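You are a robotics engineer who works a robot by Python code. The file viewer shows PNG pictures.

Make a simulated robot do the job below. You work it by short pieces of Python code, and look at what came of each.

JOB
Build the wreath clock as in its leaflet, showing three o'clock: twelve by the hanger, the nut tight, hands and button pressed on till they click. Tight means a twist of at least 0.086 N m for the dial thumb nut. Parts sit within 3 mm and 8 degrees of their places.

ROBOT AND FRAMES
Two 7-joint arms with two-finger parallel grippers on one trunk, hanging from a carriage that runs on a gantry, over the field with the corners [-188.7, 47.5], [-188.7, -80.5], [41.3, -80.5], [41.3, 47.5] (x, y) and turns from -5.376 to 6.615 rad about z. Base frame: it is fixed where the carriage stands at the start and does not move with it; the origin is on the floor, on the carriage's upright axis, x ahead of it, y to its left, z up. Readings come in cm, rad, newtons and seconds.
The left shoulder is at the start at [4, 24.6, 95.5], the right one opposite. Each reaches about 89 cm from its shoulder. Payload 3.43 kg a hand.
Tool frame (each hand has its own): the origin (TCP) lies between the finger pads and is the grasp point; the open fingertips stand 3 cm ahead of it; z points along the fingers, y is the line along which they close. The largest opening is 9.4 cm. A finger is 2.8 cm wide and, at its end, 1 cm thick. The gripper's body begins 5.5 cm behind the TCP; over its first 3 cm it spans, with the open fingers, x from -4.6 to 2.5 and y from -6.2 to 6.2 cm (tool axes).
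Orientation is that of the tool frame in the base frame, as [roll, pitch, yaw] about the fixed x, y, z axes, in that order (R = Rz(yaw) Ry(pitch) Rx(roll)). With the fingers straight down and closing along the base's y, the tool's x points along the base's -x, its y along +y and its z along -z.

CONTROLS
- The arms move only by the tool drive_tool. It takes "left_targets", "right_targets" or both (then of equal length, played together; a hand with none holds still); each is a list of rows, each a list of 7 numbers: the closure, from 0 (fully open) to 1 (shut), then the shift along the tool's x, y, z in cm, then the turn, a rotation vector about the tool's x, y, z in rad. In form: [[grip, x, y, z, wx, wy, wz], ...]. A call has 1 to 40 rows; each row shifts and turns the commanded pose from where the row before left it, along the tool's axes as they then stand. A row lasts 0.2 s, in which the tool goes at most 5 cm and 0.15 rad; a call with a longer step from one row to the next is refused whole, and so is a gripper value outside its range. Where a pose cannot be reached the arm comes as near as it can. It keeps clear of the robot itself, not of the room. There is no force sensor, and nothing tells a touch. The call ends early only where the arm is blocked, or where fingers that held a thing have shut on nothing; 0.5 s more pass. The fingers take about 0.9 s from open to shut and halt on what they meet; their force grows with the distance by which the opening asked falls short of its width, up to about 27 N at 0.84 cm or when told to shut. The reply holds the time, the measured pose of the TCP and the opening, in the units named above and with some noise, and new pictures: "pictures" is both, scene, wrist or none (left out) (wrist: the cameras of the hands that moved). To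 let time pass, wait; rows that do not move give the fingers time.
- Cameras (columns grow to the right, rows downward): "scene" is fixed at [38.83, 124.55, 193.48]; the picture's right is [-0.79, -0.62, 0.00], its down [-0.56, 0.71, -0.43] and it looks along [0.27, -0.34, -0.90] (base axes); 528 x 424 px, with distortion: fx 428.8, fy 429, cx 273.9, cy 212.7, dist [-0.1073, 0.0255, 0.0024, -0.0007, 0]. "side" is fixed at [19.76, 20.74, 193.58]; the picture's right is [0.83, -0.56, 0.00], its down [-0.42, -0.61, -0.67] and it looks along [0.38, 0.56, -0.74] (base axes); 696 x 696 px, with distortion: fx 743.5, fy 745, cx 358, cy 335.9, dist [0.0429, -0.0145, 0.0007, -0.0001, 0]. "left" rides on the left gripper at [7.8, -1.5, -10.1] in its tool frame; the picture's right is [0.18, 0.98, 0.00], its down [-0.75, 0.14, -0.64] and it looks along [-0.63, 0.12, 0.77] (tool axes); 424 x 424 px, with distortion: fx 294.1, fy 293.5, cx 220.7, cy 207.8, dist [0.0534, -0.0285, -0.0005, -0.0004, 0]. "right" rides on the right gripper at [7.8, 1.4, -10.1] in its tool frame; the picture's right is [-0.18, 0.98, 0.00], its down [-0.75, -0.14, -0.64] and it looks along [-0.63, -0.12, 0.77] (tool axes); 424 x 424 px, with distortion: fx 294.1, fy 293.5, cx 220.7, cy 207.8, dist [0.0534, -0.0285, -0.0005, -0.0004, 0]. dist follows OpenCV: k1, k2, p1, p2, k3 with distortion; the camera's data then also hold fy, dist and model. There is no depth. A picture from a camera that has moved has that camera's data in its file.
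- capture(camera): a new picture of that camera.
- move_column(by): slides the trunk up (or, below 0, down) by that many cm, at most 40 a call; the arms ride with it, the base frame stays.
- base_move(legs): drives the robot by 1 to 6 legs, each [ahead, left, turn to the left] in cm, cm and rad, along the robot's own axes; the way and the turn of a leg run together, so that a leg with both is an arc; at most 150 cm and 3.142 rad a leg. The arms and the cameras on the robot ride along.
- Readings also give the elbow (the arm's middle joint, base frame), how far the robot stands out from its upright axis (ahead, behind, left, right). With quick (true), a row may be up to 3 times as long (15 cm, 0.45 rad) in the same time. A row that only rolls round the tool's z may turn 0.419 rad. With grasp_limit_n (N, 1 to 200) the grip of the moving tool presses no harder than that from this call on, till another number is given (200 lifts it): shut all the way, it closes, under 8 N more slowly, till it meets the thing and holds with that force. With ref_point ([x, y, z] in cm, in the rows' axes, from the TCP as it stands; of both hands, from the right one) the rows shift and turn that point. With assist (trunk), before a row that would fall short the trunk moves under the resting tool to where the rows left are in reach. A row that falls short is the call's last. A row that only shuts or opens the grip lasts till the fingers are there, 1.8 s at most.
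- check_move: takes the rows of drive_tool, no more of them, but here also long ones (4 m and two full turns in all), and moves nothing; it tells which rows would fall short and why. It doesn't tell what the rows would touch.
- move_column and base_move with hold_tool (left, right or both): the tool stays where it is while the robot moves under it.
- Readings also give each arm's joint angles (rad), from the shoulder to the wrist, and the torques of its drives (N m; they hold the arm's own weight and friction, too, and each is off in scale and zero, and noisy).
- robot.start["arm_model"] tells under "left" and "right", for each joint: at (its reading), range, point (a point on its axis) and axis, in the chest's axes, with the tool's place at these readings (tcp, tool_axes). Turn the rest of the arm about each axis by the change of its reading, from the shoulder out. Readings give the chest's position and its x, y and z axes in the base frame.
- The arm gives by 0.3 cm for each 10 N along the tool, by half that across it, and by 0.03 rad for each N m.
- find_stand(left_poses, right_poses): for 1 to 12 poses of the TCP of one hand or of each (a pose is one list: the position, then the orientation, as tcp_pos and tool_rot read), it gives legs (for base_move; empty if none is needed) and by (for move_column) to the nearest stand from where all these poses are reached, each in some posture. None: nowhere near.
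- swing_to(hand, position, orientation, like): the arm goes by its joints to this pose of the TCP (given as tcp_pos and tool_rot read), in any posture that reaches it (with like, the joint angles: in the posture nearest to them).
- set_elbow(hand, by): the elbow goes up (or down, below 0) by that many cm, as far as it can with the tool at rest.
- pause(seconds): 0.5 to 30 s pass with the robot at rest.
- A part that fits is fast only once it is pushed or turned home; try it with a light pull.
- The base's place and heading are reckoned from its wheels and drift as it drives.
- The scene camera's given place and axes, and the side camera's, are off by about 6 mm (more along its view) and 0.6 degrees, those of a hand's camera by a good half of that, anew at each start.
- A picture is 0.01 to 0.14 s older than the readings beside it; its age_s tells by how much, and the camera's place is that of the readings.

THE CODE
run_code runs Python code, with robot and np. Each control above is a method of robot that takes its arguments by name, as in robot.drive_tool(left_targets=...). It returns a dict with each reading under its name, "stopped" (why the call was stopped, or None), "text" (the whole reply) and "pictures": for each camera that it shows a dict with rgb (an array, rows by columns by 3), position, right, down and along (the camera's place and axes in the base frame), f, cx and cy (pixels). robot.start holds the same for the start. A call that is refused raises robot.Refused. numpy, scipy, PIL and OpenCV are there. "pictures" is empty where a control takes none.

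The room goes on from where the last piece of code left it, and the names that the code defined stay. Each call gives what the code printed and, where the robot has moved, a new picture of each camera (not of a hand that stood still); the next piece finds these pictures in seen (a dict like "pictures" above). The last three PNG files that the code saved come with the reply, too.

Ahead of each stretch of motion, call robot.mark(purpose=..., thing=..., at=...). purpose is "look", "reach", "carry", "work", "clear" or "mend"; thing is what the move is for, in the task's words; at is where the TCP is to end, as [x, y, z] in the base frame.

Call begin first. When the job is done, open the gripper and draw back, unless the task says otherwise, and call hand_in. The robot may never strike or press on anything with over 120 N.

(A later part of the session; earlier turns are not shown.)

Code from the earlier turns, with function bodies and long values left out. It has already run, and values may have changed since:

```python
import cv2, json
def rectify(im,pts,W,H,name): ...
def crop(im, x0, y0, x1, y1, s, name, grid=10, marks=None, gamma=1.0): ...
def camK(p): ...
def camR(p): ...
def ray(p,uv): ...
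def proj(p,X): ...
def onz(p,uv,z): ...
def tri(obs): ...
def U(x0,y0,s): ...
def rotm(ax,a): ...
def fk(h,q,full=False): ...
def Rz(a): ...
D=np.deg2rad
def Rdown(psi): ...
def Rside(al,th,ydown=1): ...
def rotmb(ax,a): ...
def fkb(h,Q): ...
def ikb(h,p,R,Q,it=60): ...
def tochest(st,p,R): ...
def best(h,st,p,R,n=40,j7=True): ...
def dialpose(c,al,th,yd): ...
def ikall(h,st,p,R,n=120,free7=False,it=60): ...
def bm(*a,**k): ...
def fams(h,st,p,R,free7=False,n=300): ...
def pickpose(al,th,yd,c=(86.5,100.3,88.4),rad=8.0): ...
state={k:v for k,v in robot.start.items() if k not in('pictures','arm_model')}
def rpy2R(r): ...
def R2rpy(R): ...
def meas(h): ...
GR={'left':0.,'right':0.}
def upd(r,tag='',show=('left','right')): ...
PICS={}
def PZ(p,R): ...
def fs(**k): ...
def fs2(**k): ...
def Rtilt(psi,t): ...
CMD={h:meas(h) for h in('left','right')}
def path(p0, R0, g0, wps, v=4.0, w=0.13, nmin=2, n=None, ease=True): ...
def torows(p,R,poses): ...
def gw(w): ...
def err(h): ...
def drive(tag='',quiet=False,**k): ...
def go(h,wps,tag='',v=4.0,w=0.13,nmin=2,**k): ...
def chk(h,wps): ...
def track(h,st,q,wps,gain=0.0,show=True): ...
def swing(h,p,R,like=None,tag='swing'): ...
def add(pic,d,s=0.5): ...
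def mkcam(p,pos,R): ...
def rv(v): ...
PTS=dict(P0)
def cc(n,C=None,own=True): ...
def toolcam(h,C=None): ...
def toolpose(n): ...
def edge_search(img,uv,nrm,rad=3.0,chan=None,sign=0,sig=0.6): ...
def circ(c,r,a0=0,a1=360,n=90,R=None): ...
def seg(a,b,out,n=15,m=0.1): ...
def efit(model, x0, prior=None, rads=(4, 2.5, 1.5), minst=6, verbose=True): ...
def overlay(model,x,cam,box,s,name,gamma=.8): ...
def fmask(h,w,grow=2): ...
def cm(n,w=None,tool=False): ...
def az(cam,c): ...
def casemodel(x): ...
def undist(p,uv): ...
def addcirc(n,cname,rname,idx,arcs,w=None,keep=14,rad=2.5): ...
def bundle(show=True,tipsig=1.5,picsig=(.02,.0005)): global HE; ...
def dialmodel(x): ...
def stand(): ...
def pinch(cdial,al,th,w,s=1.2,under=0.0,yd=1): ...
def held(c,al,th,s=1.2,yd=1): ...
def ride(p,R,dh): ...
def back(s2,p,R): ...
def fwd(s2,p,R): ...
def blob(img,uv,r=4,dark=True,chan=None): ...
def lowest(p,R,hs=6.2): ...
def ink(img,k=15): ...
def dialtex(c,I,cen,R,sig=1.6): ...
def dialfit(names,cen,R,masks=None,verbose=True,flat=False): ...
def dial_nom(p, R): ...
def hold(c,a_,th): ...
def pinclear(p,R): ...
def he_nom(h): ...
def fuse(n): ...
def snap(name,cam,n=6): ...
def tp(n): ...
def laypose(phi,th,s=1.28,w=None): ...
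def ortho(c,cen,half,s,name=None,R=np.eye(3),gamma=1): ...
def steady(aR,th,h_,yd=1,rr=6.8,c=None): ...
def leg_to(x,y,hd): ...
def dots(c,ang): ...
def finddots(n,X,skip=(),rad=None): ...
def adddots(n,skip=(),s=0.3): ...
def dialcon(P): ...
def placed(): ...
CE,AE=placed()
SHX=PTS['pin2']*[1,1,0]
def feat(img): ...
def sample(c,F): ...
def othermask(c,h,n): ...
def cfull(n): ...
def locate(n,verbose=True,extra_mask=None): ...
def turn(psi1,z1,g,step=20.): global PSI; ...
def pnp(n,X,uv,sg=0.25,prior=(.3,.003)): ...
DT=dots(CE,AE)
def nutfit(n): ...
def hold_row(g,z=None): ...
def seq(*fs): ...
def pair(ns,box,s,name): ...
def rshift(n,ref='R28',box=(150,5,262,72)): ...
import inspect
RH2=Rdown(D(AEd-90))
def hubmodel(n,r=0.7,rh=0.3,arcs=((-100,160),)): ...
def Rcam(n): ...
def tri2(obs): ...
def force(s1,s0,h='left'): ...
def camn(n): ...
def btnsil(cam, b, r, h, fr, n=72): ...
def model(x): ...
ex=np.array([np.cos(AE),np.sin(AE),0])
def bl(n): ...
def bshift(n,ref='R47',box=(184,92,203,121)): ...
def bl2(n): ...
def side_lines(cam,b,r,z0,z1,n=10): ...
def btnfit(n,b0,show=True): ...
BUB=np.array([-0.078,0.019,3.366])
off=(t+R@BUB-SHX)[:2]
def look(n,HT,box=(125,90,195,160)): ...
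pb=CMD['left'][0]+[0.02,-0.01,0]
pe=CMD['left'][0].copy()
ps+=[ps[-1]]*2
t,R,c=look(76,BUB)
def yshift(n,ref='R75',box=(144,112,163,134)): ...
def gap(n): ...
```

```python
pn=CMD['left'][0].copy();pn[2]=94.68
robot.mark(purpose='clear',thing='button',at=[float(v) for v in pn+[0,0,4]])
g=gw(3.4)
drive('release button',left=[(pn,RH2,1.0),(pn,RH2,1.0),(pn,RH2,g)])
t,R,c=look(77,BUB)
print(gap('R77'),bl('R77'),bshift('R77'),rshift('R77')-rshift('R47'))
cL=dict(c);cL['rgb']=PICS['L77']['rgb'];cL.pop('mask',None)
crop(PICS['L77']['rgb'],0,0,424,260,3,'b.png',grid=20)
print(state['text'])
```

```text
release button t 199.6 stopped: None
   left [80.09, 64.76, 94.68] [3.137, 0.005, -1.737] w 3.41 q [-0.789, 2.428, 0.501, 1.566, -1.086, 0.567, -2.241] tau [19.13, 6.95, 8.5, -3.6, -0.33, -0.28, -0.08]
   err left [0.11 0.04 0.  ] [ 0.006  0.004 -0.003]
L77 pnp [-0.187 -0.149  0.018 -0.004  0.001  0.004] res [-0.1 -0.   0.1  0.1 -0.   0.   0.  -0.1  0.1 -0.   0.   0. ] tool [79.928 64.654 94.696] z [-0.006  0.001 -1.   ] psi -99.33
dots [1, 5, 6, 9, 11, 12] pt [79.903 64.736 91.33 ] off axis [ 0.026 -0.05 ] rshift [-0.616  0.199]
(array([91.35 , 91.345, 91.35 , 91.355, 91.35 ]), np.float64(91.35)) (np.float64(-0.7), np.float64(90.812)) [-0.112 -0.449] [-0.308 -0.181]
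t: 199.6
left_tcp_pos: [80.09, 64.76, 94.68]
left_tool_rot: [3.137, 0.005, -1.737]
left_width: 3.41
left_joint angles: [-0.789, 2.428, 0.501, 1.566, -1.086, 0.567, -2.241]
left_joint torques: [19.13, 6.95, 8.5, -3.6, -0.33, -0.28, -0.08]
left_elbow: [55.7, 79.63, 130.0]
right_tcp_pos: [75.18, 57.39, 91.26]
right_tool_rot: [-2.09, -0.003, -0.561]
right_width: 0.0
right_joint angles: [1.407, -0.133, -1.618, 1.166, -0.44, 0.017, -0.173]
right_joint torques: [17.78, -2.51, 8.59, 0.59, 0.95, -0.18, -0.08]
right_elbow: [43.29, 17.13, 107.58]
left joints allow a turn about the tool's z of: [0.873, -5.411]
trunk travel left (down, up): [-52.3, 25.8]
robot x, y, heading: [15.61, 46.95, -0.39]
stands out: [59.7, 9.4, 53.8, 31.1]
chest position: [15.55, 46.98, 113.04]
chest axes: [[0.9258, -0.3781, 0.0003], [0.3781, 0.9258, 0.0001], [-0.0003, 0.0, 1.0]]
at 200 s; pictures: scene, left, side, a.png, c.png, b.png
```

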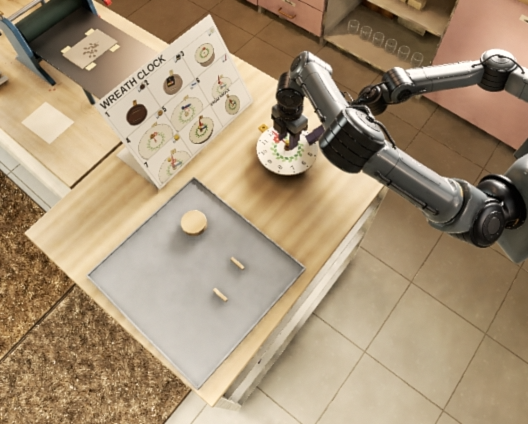

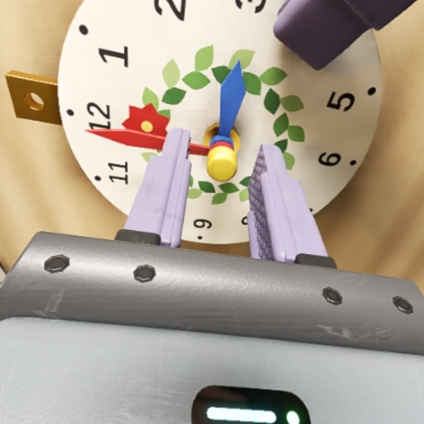

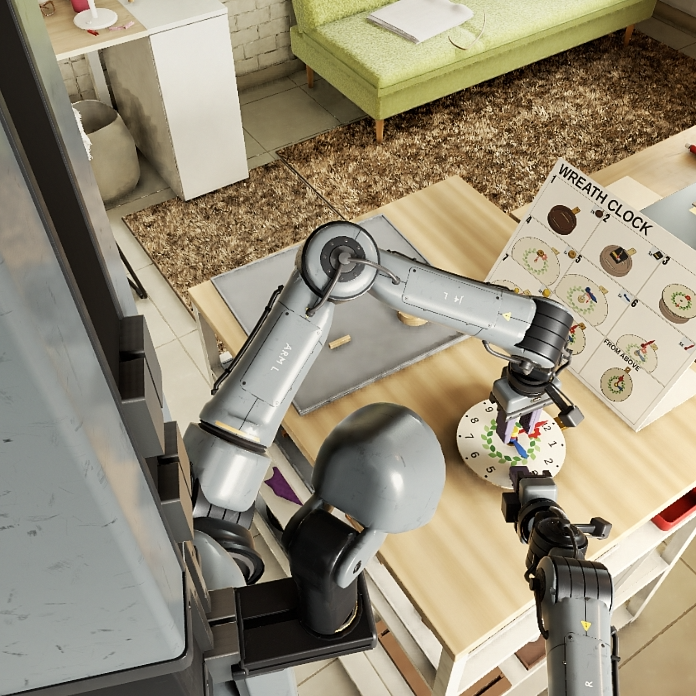

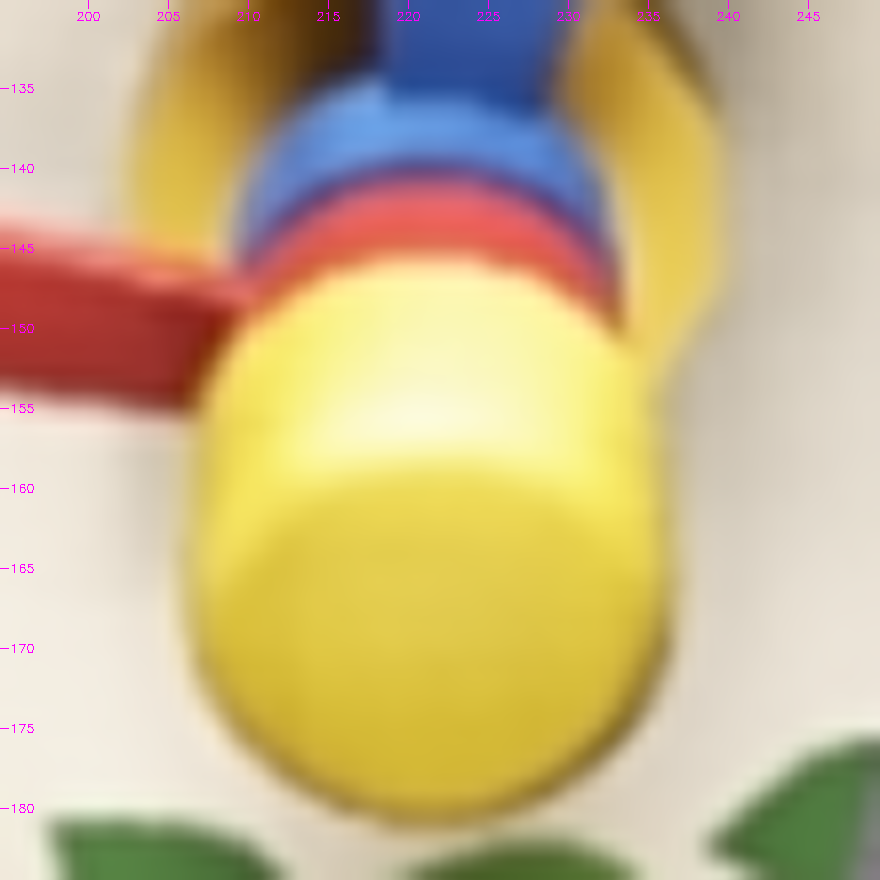

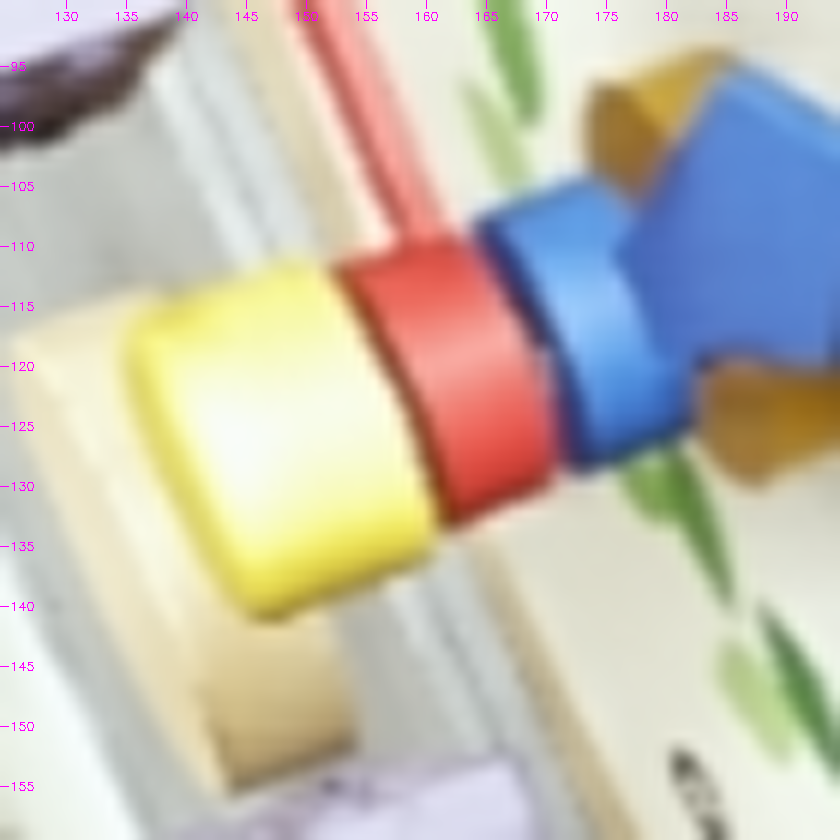

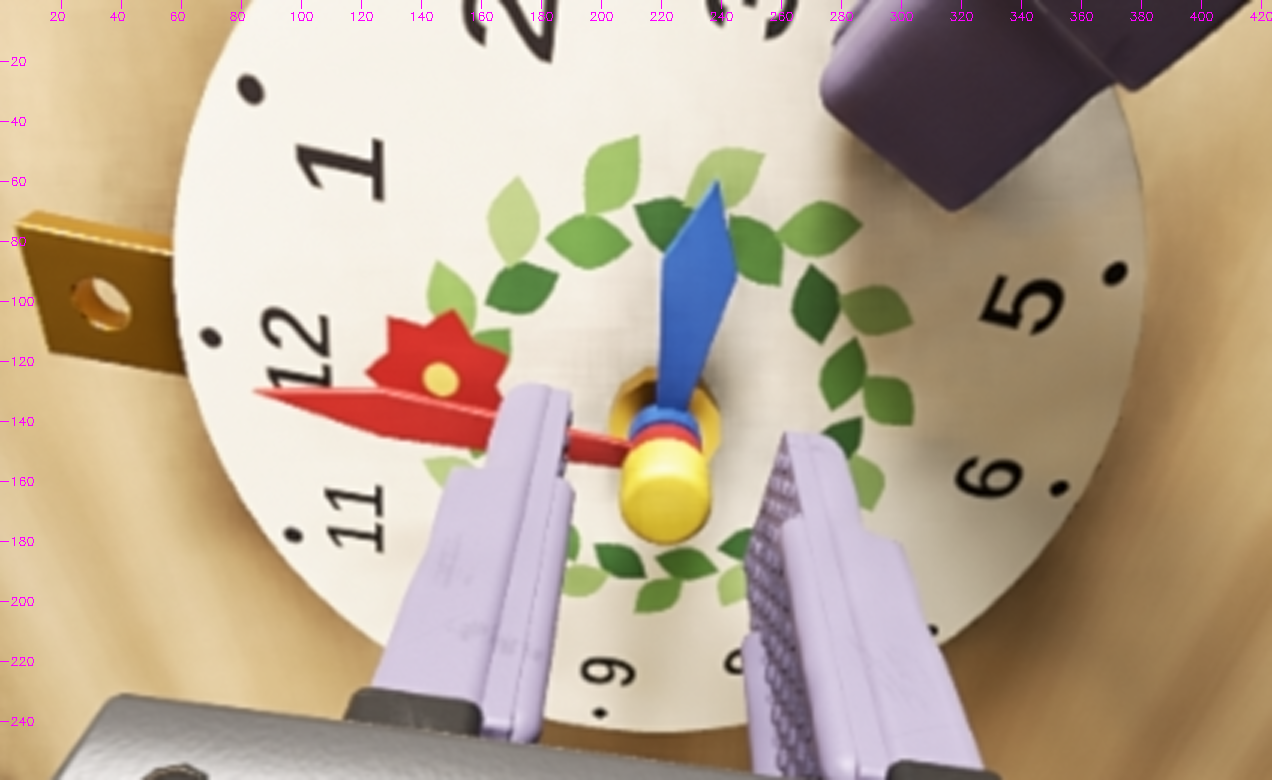

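```python
for nm,uv,z in(('minute',(84,129.7),90.8),('hour',(238.5,59.5),90.02),('hanger',(33,101),86.4),('12 dot',(69.8,112),88.98)):
    X=onz(cL,uv,z)-SHX;print(nm,np.degrees(np.arctan2(X[1],X[0])).round(2),np.hypot(*X[:2]).round(2))
pl=np.array([75.5,70.0,108.0])
pr1,Rr1=CMD['right'][0]+[-0.2,-0.3,2.5],CMD['right'][1];pr2,Rr2=steady(D(58),D(32),10,rr=16)
robot.mark(purpose='clear',thing='wreath clock',at=[float(v) for v in pl])
N=8
pL=path(*CMD['left'],GR['left'],[(pn+[0,0,3],RH2,gw(4.0)),(pl,RH2,0.0)],v=2.5,n=N)
pR=path(*CMD['right'],GR['right'],[(pr1,Rr1,1.0),((pr1+pr2)/2,Rr1,0.7),(pr2,Rr2,0.0)],v=2.5,n=N)
for a,b in zip(pL,pR): print(a[0].round(1),round(a[2],2),b[0].round(1),round(b[2],2),'low finger z',(b[0]+b[1]@[0,1+4.7*(1-b[2]),3])[2].round(1))
txt=robot.check_move(left_targets=torows(*CMD['left'],pL),right_targets=torows(*CMD['right'],pR))['text'];print(txt)
if 'every row' in txt:
    drive('clear',left=pL,right=pR)
    for nm,cam in(('L78','left'),('R78','right'),('S78','scene'),('D78','side')): snap(nm,cam,6)
    crop(PICS['L78']['rgb'],0,0,424,260,3,'a.png',grid=20)
    crop(PICS['R78']['rgb'],0,0,424,260,3,'b.png',grid=20)
```

```text
minute -9.64 7.13
hour -98.55 4.59
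hanger -4.19 11.74
12 dot -9.02 8.48
[80.  64.7 95.3] 0.62 [75.2 57.3 91.7] 1.0 low finger z 89.3
[80.  64.7 97.3] 0.58 [75.1 57.1 93.4] 1.0 low finger z 91.1
[79.8 64.9 99.6] 0.48 [74.4 56.  95.1] 0.89 low finger z 92.3
[ 79.3  65.6 101.9] 0.36 [73.3 54.2 96.6] 0.77 low finger z 93.3
[ 78.3  66.7 104.1] 0.24 [72.3 52.6 98.1] 0.57 low finger z 94.0
[ 77.   68.2 106.1] 0.12 [71.3 51.1 99.6] 0.28 low finger z 94.4
[ 75.9  69.5 107.5] 0.03 [ 70.6  50.  100.8] 0.07 low finger z 94.7
[ 75.5  70.  108. ] 0.0 [ 70.4  49.6 101.2] 0.0 low finger z 94.8
every row is in reach
clear t 201.7 stopped: None
   left [75.55, 69.98, 107.94] [-3.14, 0.002, -1.737] w 9.44 q [-0.396, 2.412, 0.375, 1.642, -1.319, 0.742, -2.416] tau [15.11, 11.19, 7.78, -4.43, -0.35, -0.22, -0.03]
   right [70.54, 49.65, 101.25] [-2.128, -0.001, -0.555] w 9.4 q [1.573, 0.15, -1.494, 1.55, -0.634, 0.003, 0.0] tau [19.65, -1.01, 12.05, -0.8, 2.05, -0.09, -0.08]
   err left [ 0.05 -0.02 -0.06] [ 0.002 -0.002 -0.003]
   err right [0.177 0.034 0.056] [ 0.001 -0.002  0.004]
at 202 s; pictures: scene, right, left, side, a.png, b.png
```

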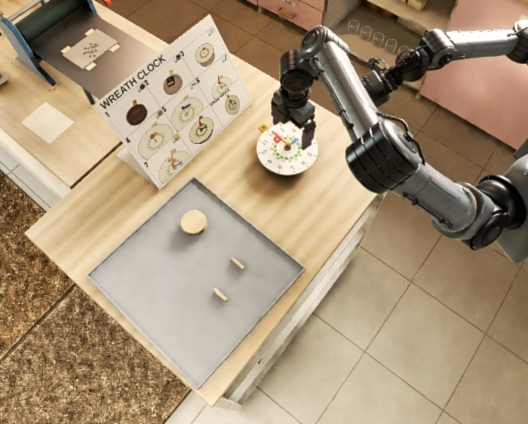

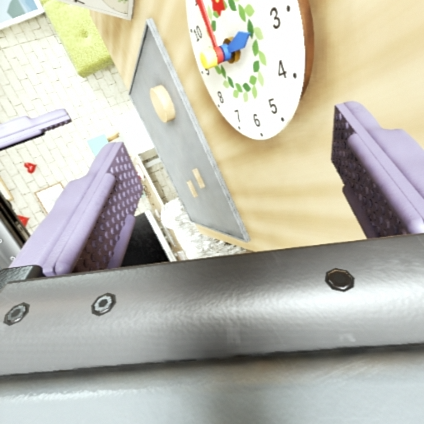

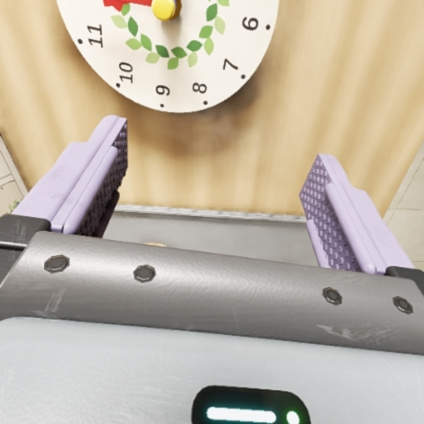

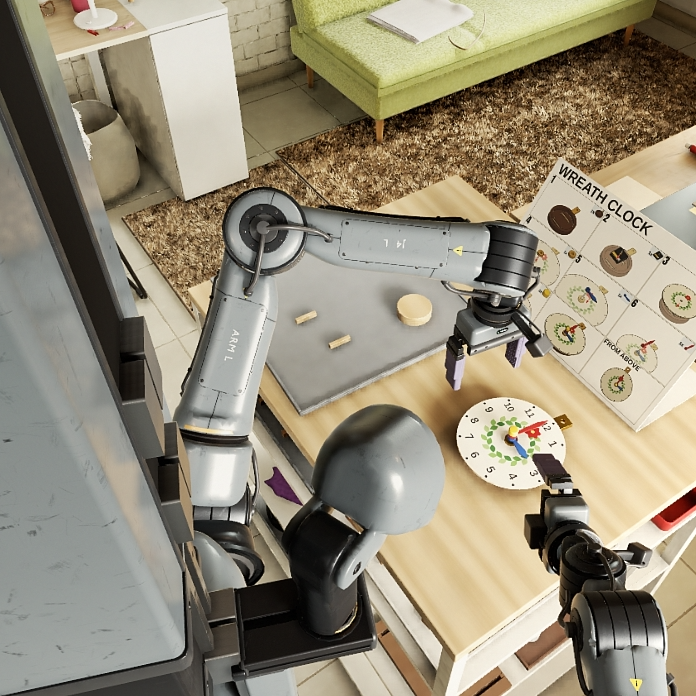

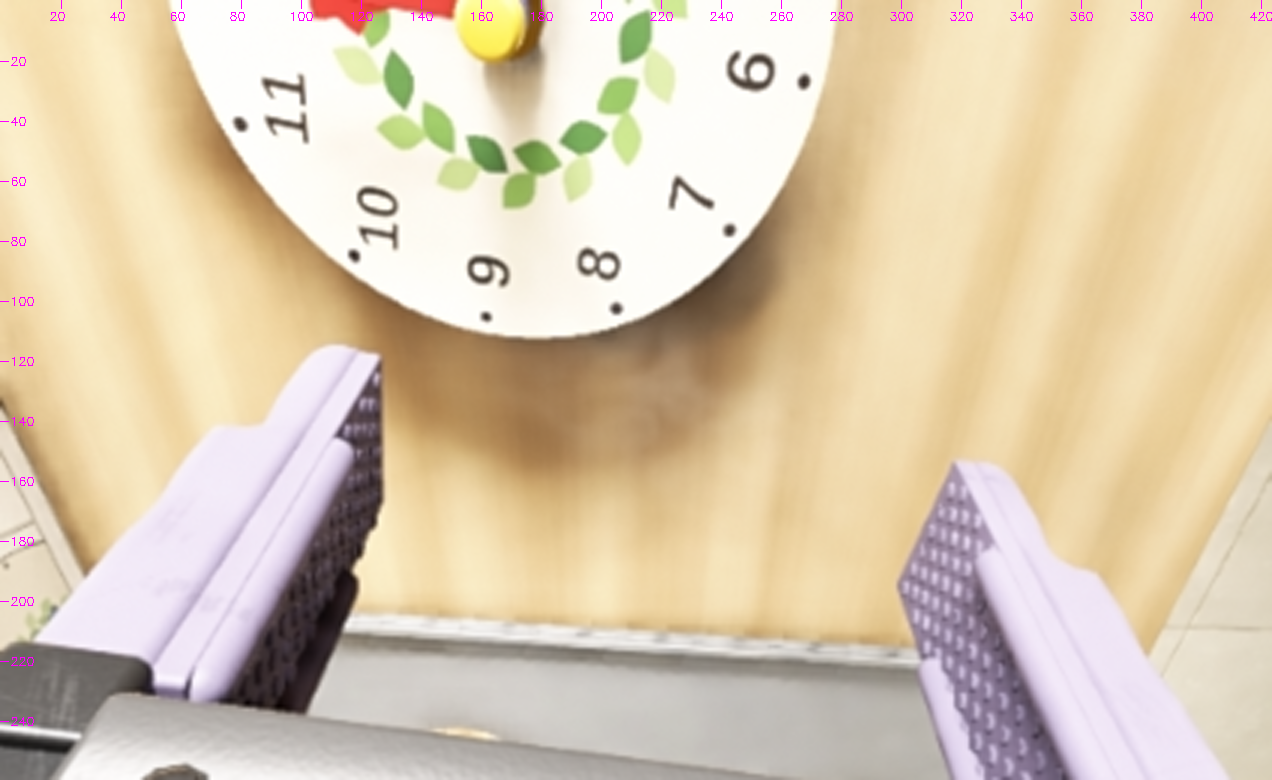

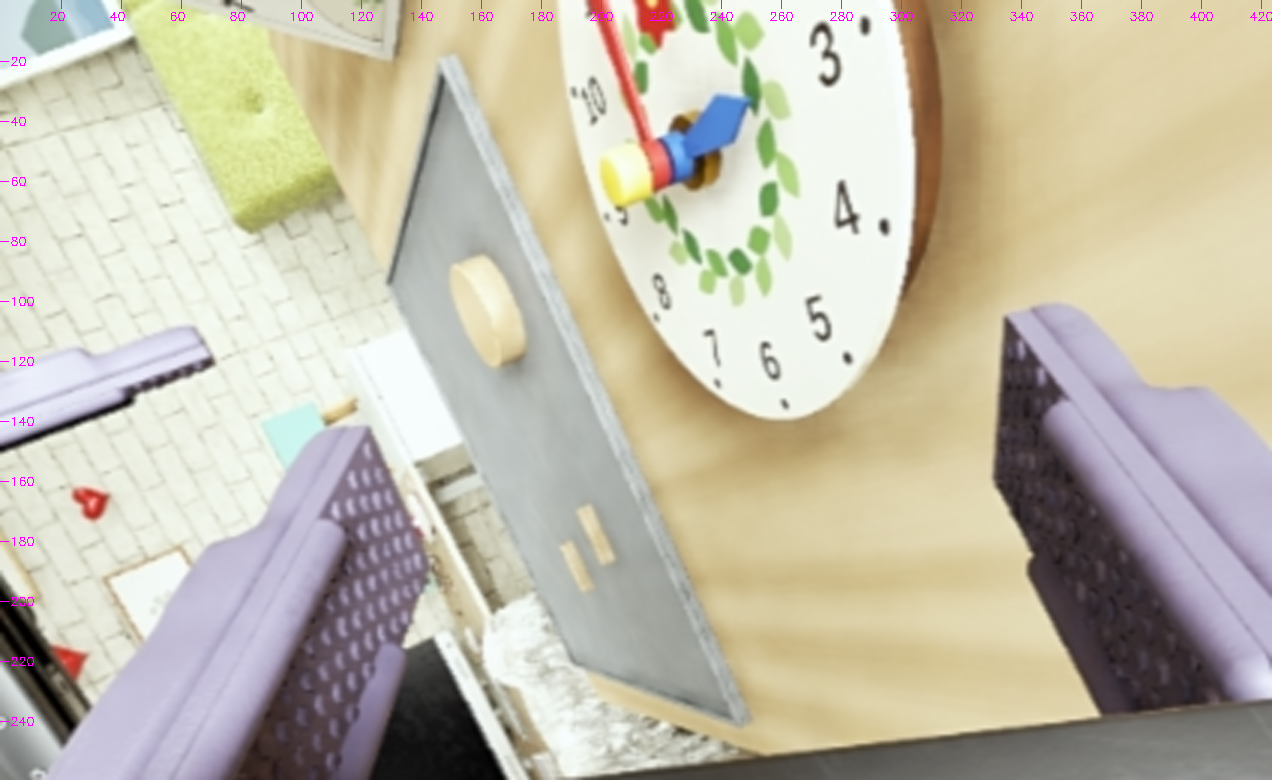

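```python
print({k:(np.round(v,2),round(float(np.degrees(np.arctan2(v[1]-SHX[1],v[0]-SHX[0]))),1)) for k,v in PTS.items() if 9.3<np.linalg.norm(np.array(v)[:2]-SHX[:2])<14})
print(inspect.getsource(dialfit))
cD,cS=camn('D78'),camn('S78')
u=blob(cD['rgb'],(563,422),3,dark=False);print(u)
X,res=tri2([(cL,(33,101)),(cD,u)]);print('hanger hole',X,res,np.degrees(np.arctan2(*(X-SHX)[[1,0]])))
try: print(dialfit(['S78','D78'],CE,Rz(AE)))
except Exception as e: print('df',e)
pair(['D0','D78'],(440,380,600,510),5,'a.png')
crop(PICS['D78']['rgb'],470,150,696,440,4,'b.png',grid=0)
crop(PICS['R78']['rgb'],185,5,275,85,10,'c.png',grid=0)
```

```text
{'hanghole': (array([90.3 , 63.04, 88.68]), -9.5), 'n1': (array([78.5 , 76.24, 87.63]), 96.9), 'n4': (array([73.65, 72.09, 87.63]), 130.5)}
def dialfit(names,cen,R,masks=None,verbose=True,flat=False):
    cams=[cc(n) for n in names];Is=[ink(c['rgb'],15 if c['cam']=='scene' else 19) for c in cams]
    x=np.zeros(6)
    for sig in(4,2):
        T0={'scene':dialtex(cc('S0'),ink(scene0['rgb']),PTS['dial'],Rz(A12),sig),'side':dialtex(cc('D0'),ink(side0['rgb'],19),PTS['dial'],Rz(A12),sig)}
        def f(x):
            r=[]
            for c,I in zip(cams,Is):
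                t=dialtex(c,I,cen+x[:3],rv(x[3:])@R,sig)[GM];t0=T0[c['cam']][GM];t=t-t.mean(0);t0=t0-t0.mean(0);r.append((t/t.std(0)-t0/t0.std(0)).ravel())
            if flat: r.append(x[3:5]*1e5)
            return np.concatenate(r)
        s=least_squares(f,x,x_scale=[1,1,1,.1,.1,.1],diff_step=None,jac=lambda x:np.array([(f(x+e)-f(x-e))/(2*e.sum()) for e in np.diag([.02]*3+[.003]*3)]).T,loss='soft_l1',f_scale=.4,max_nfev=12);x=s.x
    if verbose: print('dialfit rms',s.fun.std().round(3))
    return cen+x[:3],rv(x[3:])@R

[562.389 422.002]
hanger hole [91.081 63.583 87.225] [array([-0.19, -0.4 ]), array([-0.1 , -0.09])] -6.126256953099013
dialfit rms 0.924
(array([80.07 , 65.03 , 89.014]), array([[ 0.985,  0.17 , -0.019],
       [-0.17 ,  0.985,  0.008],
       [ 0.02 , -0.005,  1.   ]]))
at 202 s; pictures: a.png, b.png, c.png
```

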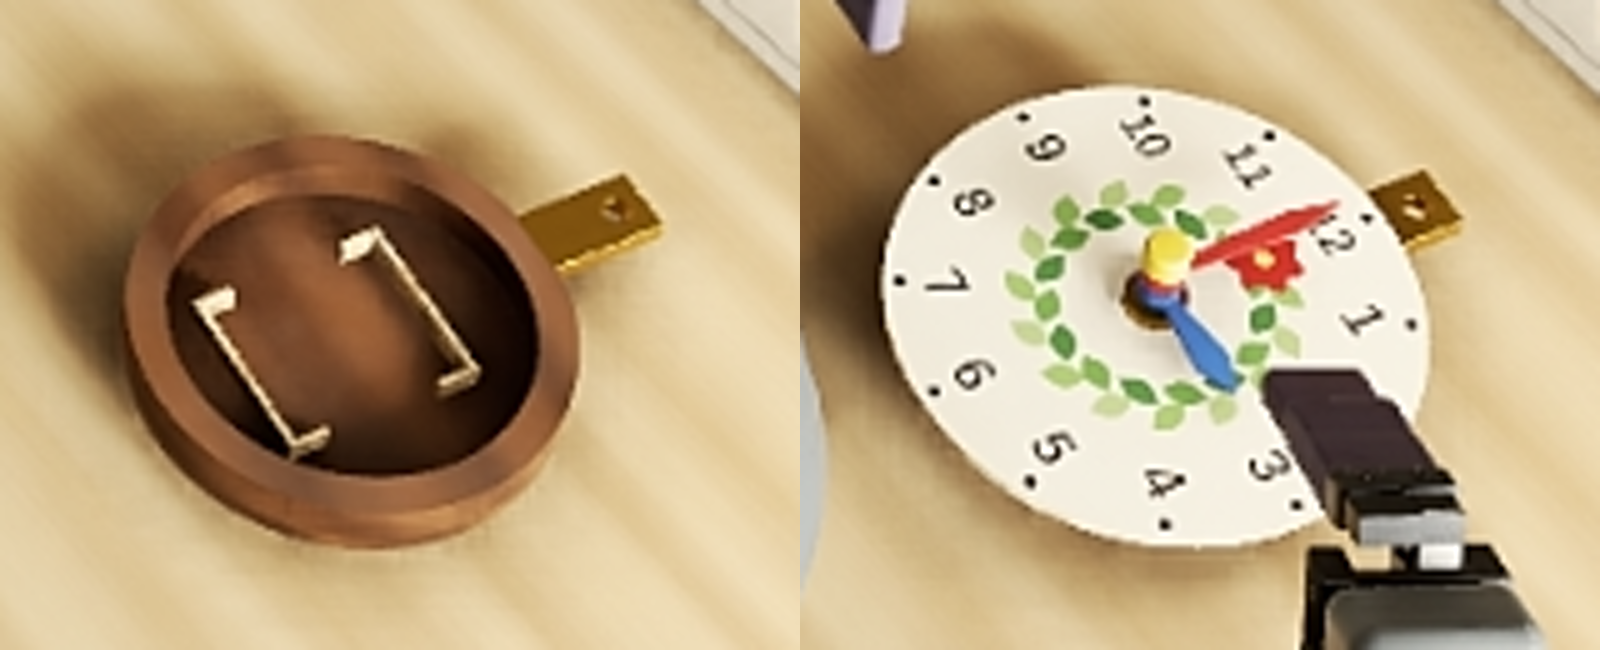

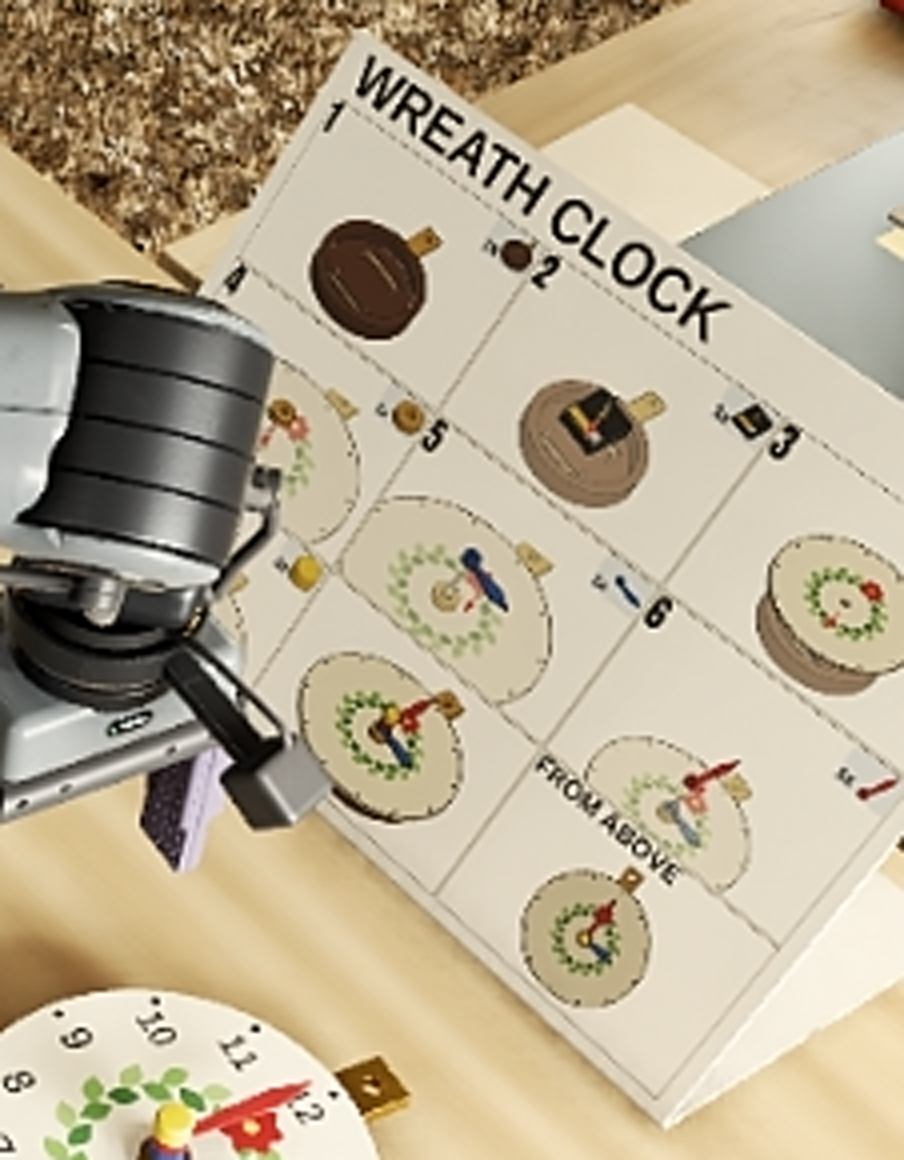

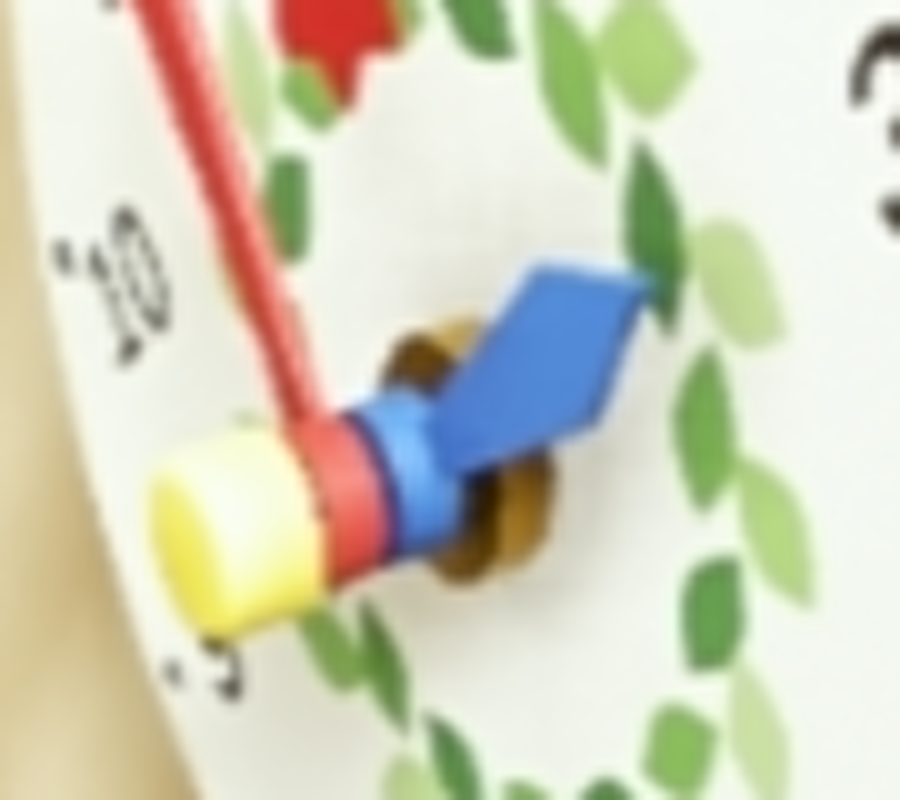

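```python
X=onz(cL,(33,101),88.62);print('hanger at known height',X,np.degrees(np.arctan2(*(X-SHX)[[1,0]])))
def sh(a,b,box):
    f=lambda n:np.float32(feat(PICS[n]['rgb'])[box[1]:box[3],box[0]:box[2]])
    _,M=cv2.findTransformECC(f(a),f(b),np.eye(2,3,dtype=np.float32),cv2.MOTION_TRANSLATION,(3,100,1e-6),None,3);return M[:,2].round(2)
print('hanger side',sh('D0','D78',(559,411,577,429)),sh('D56','D78',(559,411,577,429)),'ref',sh('D0','D78',(390,285,440,335)))
print('dial side',sh('D56','D78',(450,395,500,485)),sh('D56','D78',(490,392,540,420)))
for n in('L78','R78','D78','D56'):
    try:
        d=finddots(n,DT,skip=(2,3,4) if n[0]=='D' else (),rad=5);c_=cc(n)
        print(n,{i:(onz(c_,u,DT[i][2])-DT[i])[:2].round(2).tolist() for i,u in d.items()})
    except Exception as e: print(n,e)
d=finddots('R78',DT,skip=(9,),rad=5);t,R,c=pnp('R78',[DT[i] for i in d],list(d.values()),prior=(.3,.02))
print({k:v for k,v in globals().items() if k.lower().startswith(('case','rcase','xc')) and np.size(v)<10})
mk=[]
for z,r_ in((91.355,.8),(91.255,.69),(90.655,.69),(90.455,.69),(89.855,.69)): mk+=list(proj(c,circ(SHX+[0,0,z],r_,-190,-30,n=12)[0]))
mk+=list(proj(c,[SHX+ex*s_+[0,0,90.78] for s_ in np.arange(1,6,.5)]+[SHX+4.59*np.array([np.cos(D(-98.55)),np.sin(D(-98.55)),0])+[0,0,90.02]]))
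crop(PICS['R78']['rgb'],185,0,275,85,10,'c.png',grid=0,marks=mk)
crop(PICS['R78']['rgb'],270,0,330,120,8,'b.png',grid=0)
pair(['S0','S78'],(245,110,330,190),9,'a.png')
```

```text
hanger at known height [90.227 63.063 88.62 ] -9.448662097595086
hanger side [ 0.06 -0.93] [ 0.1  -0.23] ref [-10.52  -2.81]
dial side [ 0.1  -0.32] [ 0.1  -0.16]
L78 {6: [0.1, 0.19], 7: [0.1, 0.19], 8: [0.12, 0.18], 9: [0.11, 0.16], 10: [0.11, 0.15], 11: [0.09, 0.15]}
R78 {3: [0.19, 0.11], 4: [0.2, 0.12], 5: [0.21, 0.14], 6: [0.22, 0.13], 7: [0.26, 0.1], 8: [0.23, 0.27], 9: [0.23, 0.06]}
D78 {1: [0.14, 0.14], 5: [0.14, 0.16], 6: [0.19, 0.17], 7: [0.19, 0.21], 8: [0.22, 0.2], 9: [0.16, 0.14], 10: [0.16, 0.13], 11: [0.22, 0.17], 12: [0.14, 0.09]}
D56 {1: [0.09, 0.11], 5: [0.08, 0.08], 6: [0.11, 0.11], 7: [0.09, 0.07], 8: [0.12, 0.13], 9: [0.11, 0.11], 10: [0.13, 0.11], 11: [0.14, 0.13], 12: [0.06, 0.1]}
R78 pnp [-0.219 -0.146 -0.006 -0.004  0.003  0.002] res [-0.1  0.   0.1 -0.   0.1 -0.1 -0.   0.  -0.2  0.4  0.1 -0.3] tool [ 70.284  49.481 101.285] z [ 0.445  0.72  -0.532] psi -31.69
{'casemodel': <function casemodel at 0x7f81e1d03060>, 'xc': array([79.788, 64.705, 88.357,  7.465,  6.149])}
at 202 s; pictures: c.png, b.png, a.png
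```

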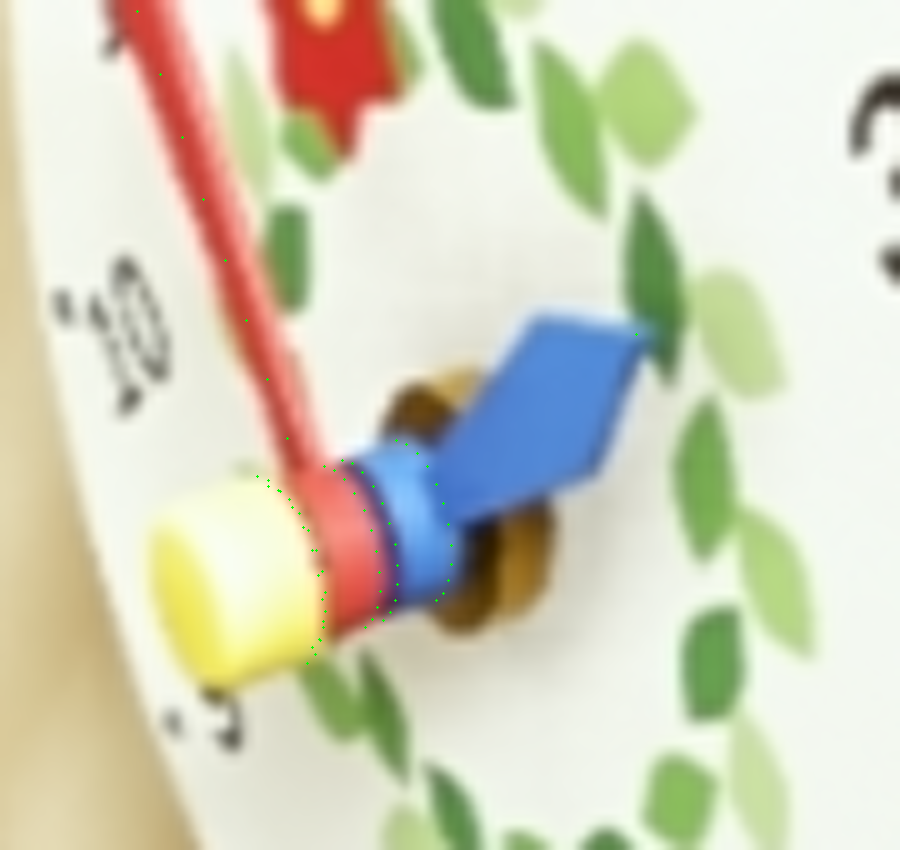

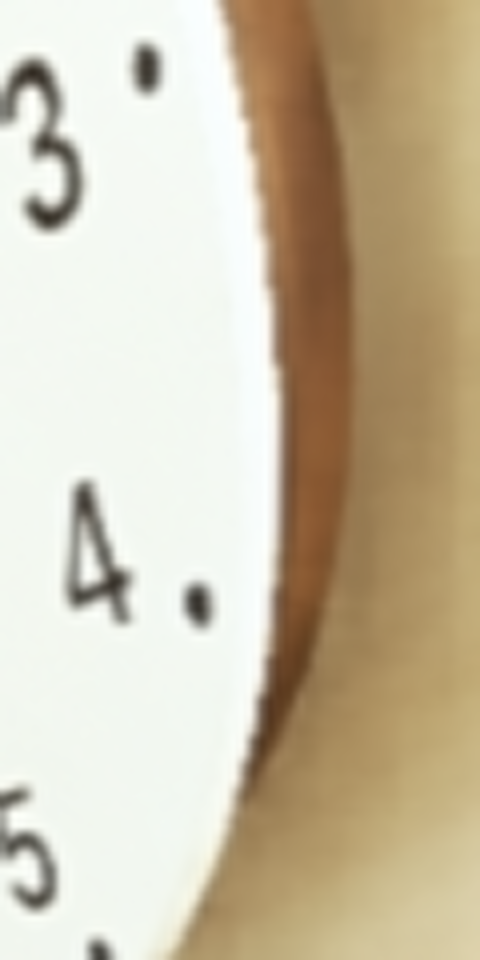

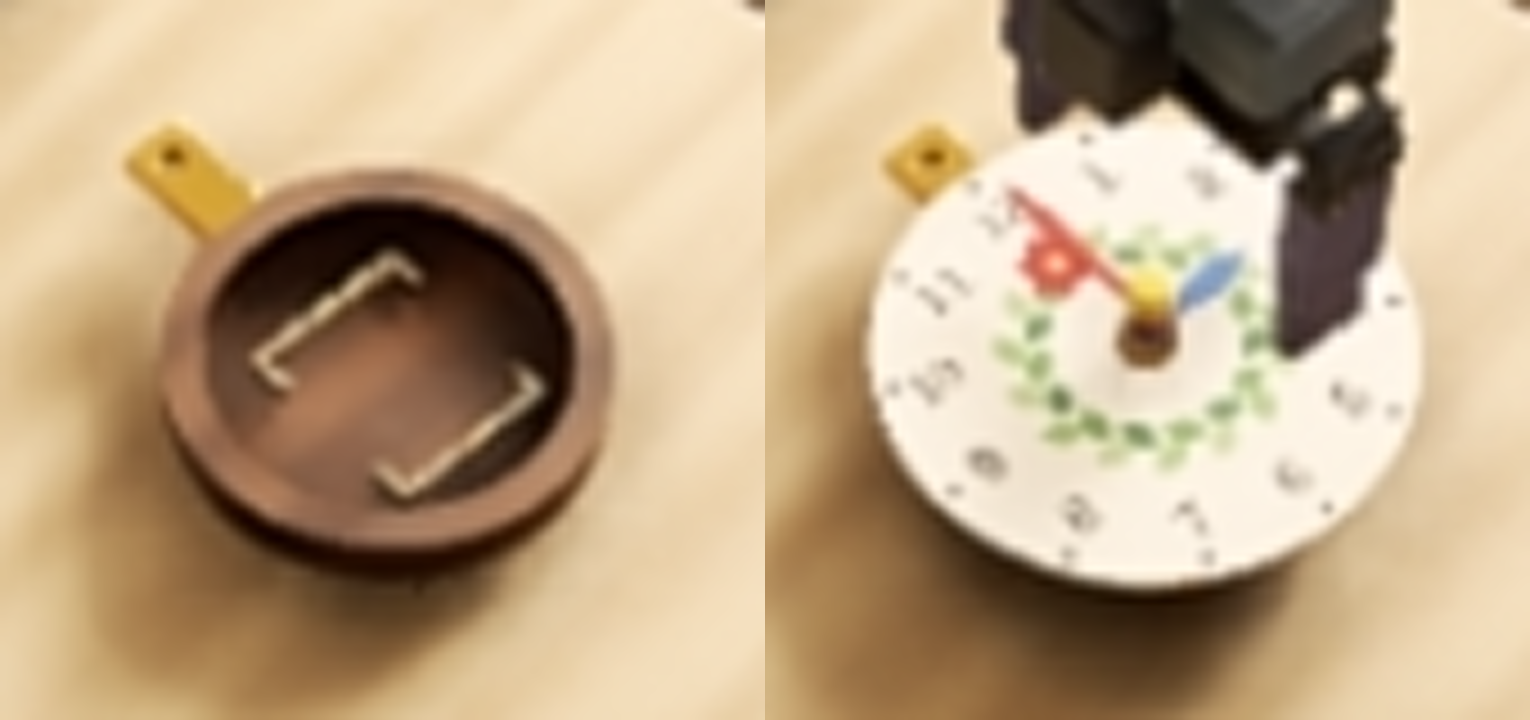

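Request:
hand_in()

```text
Handed in.
```

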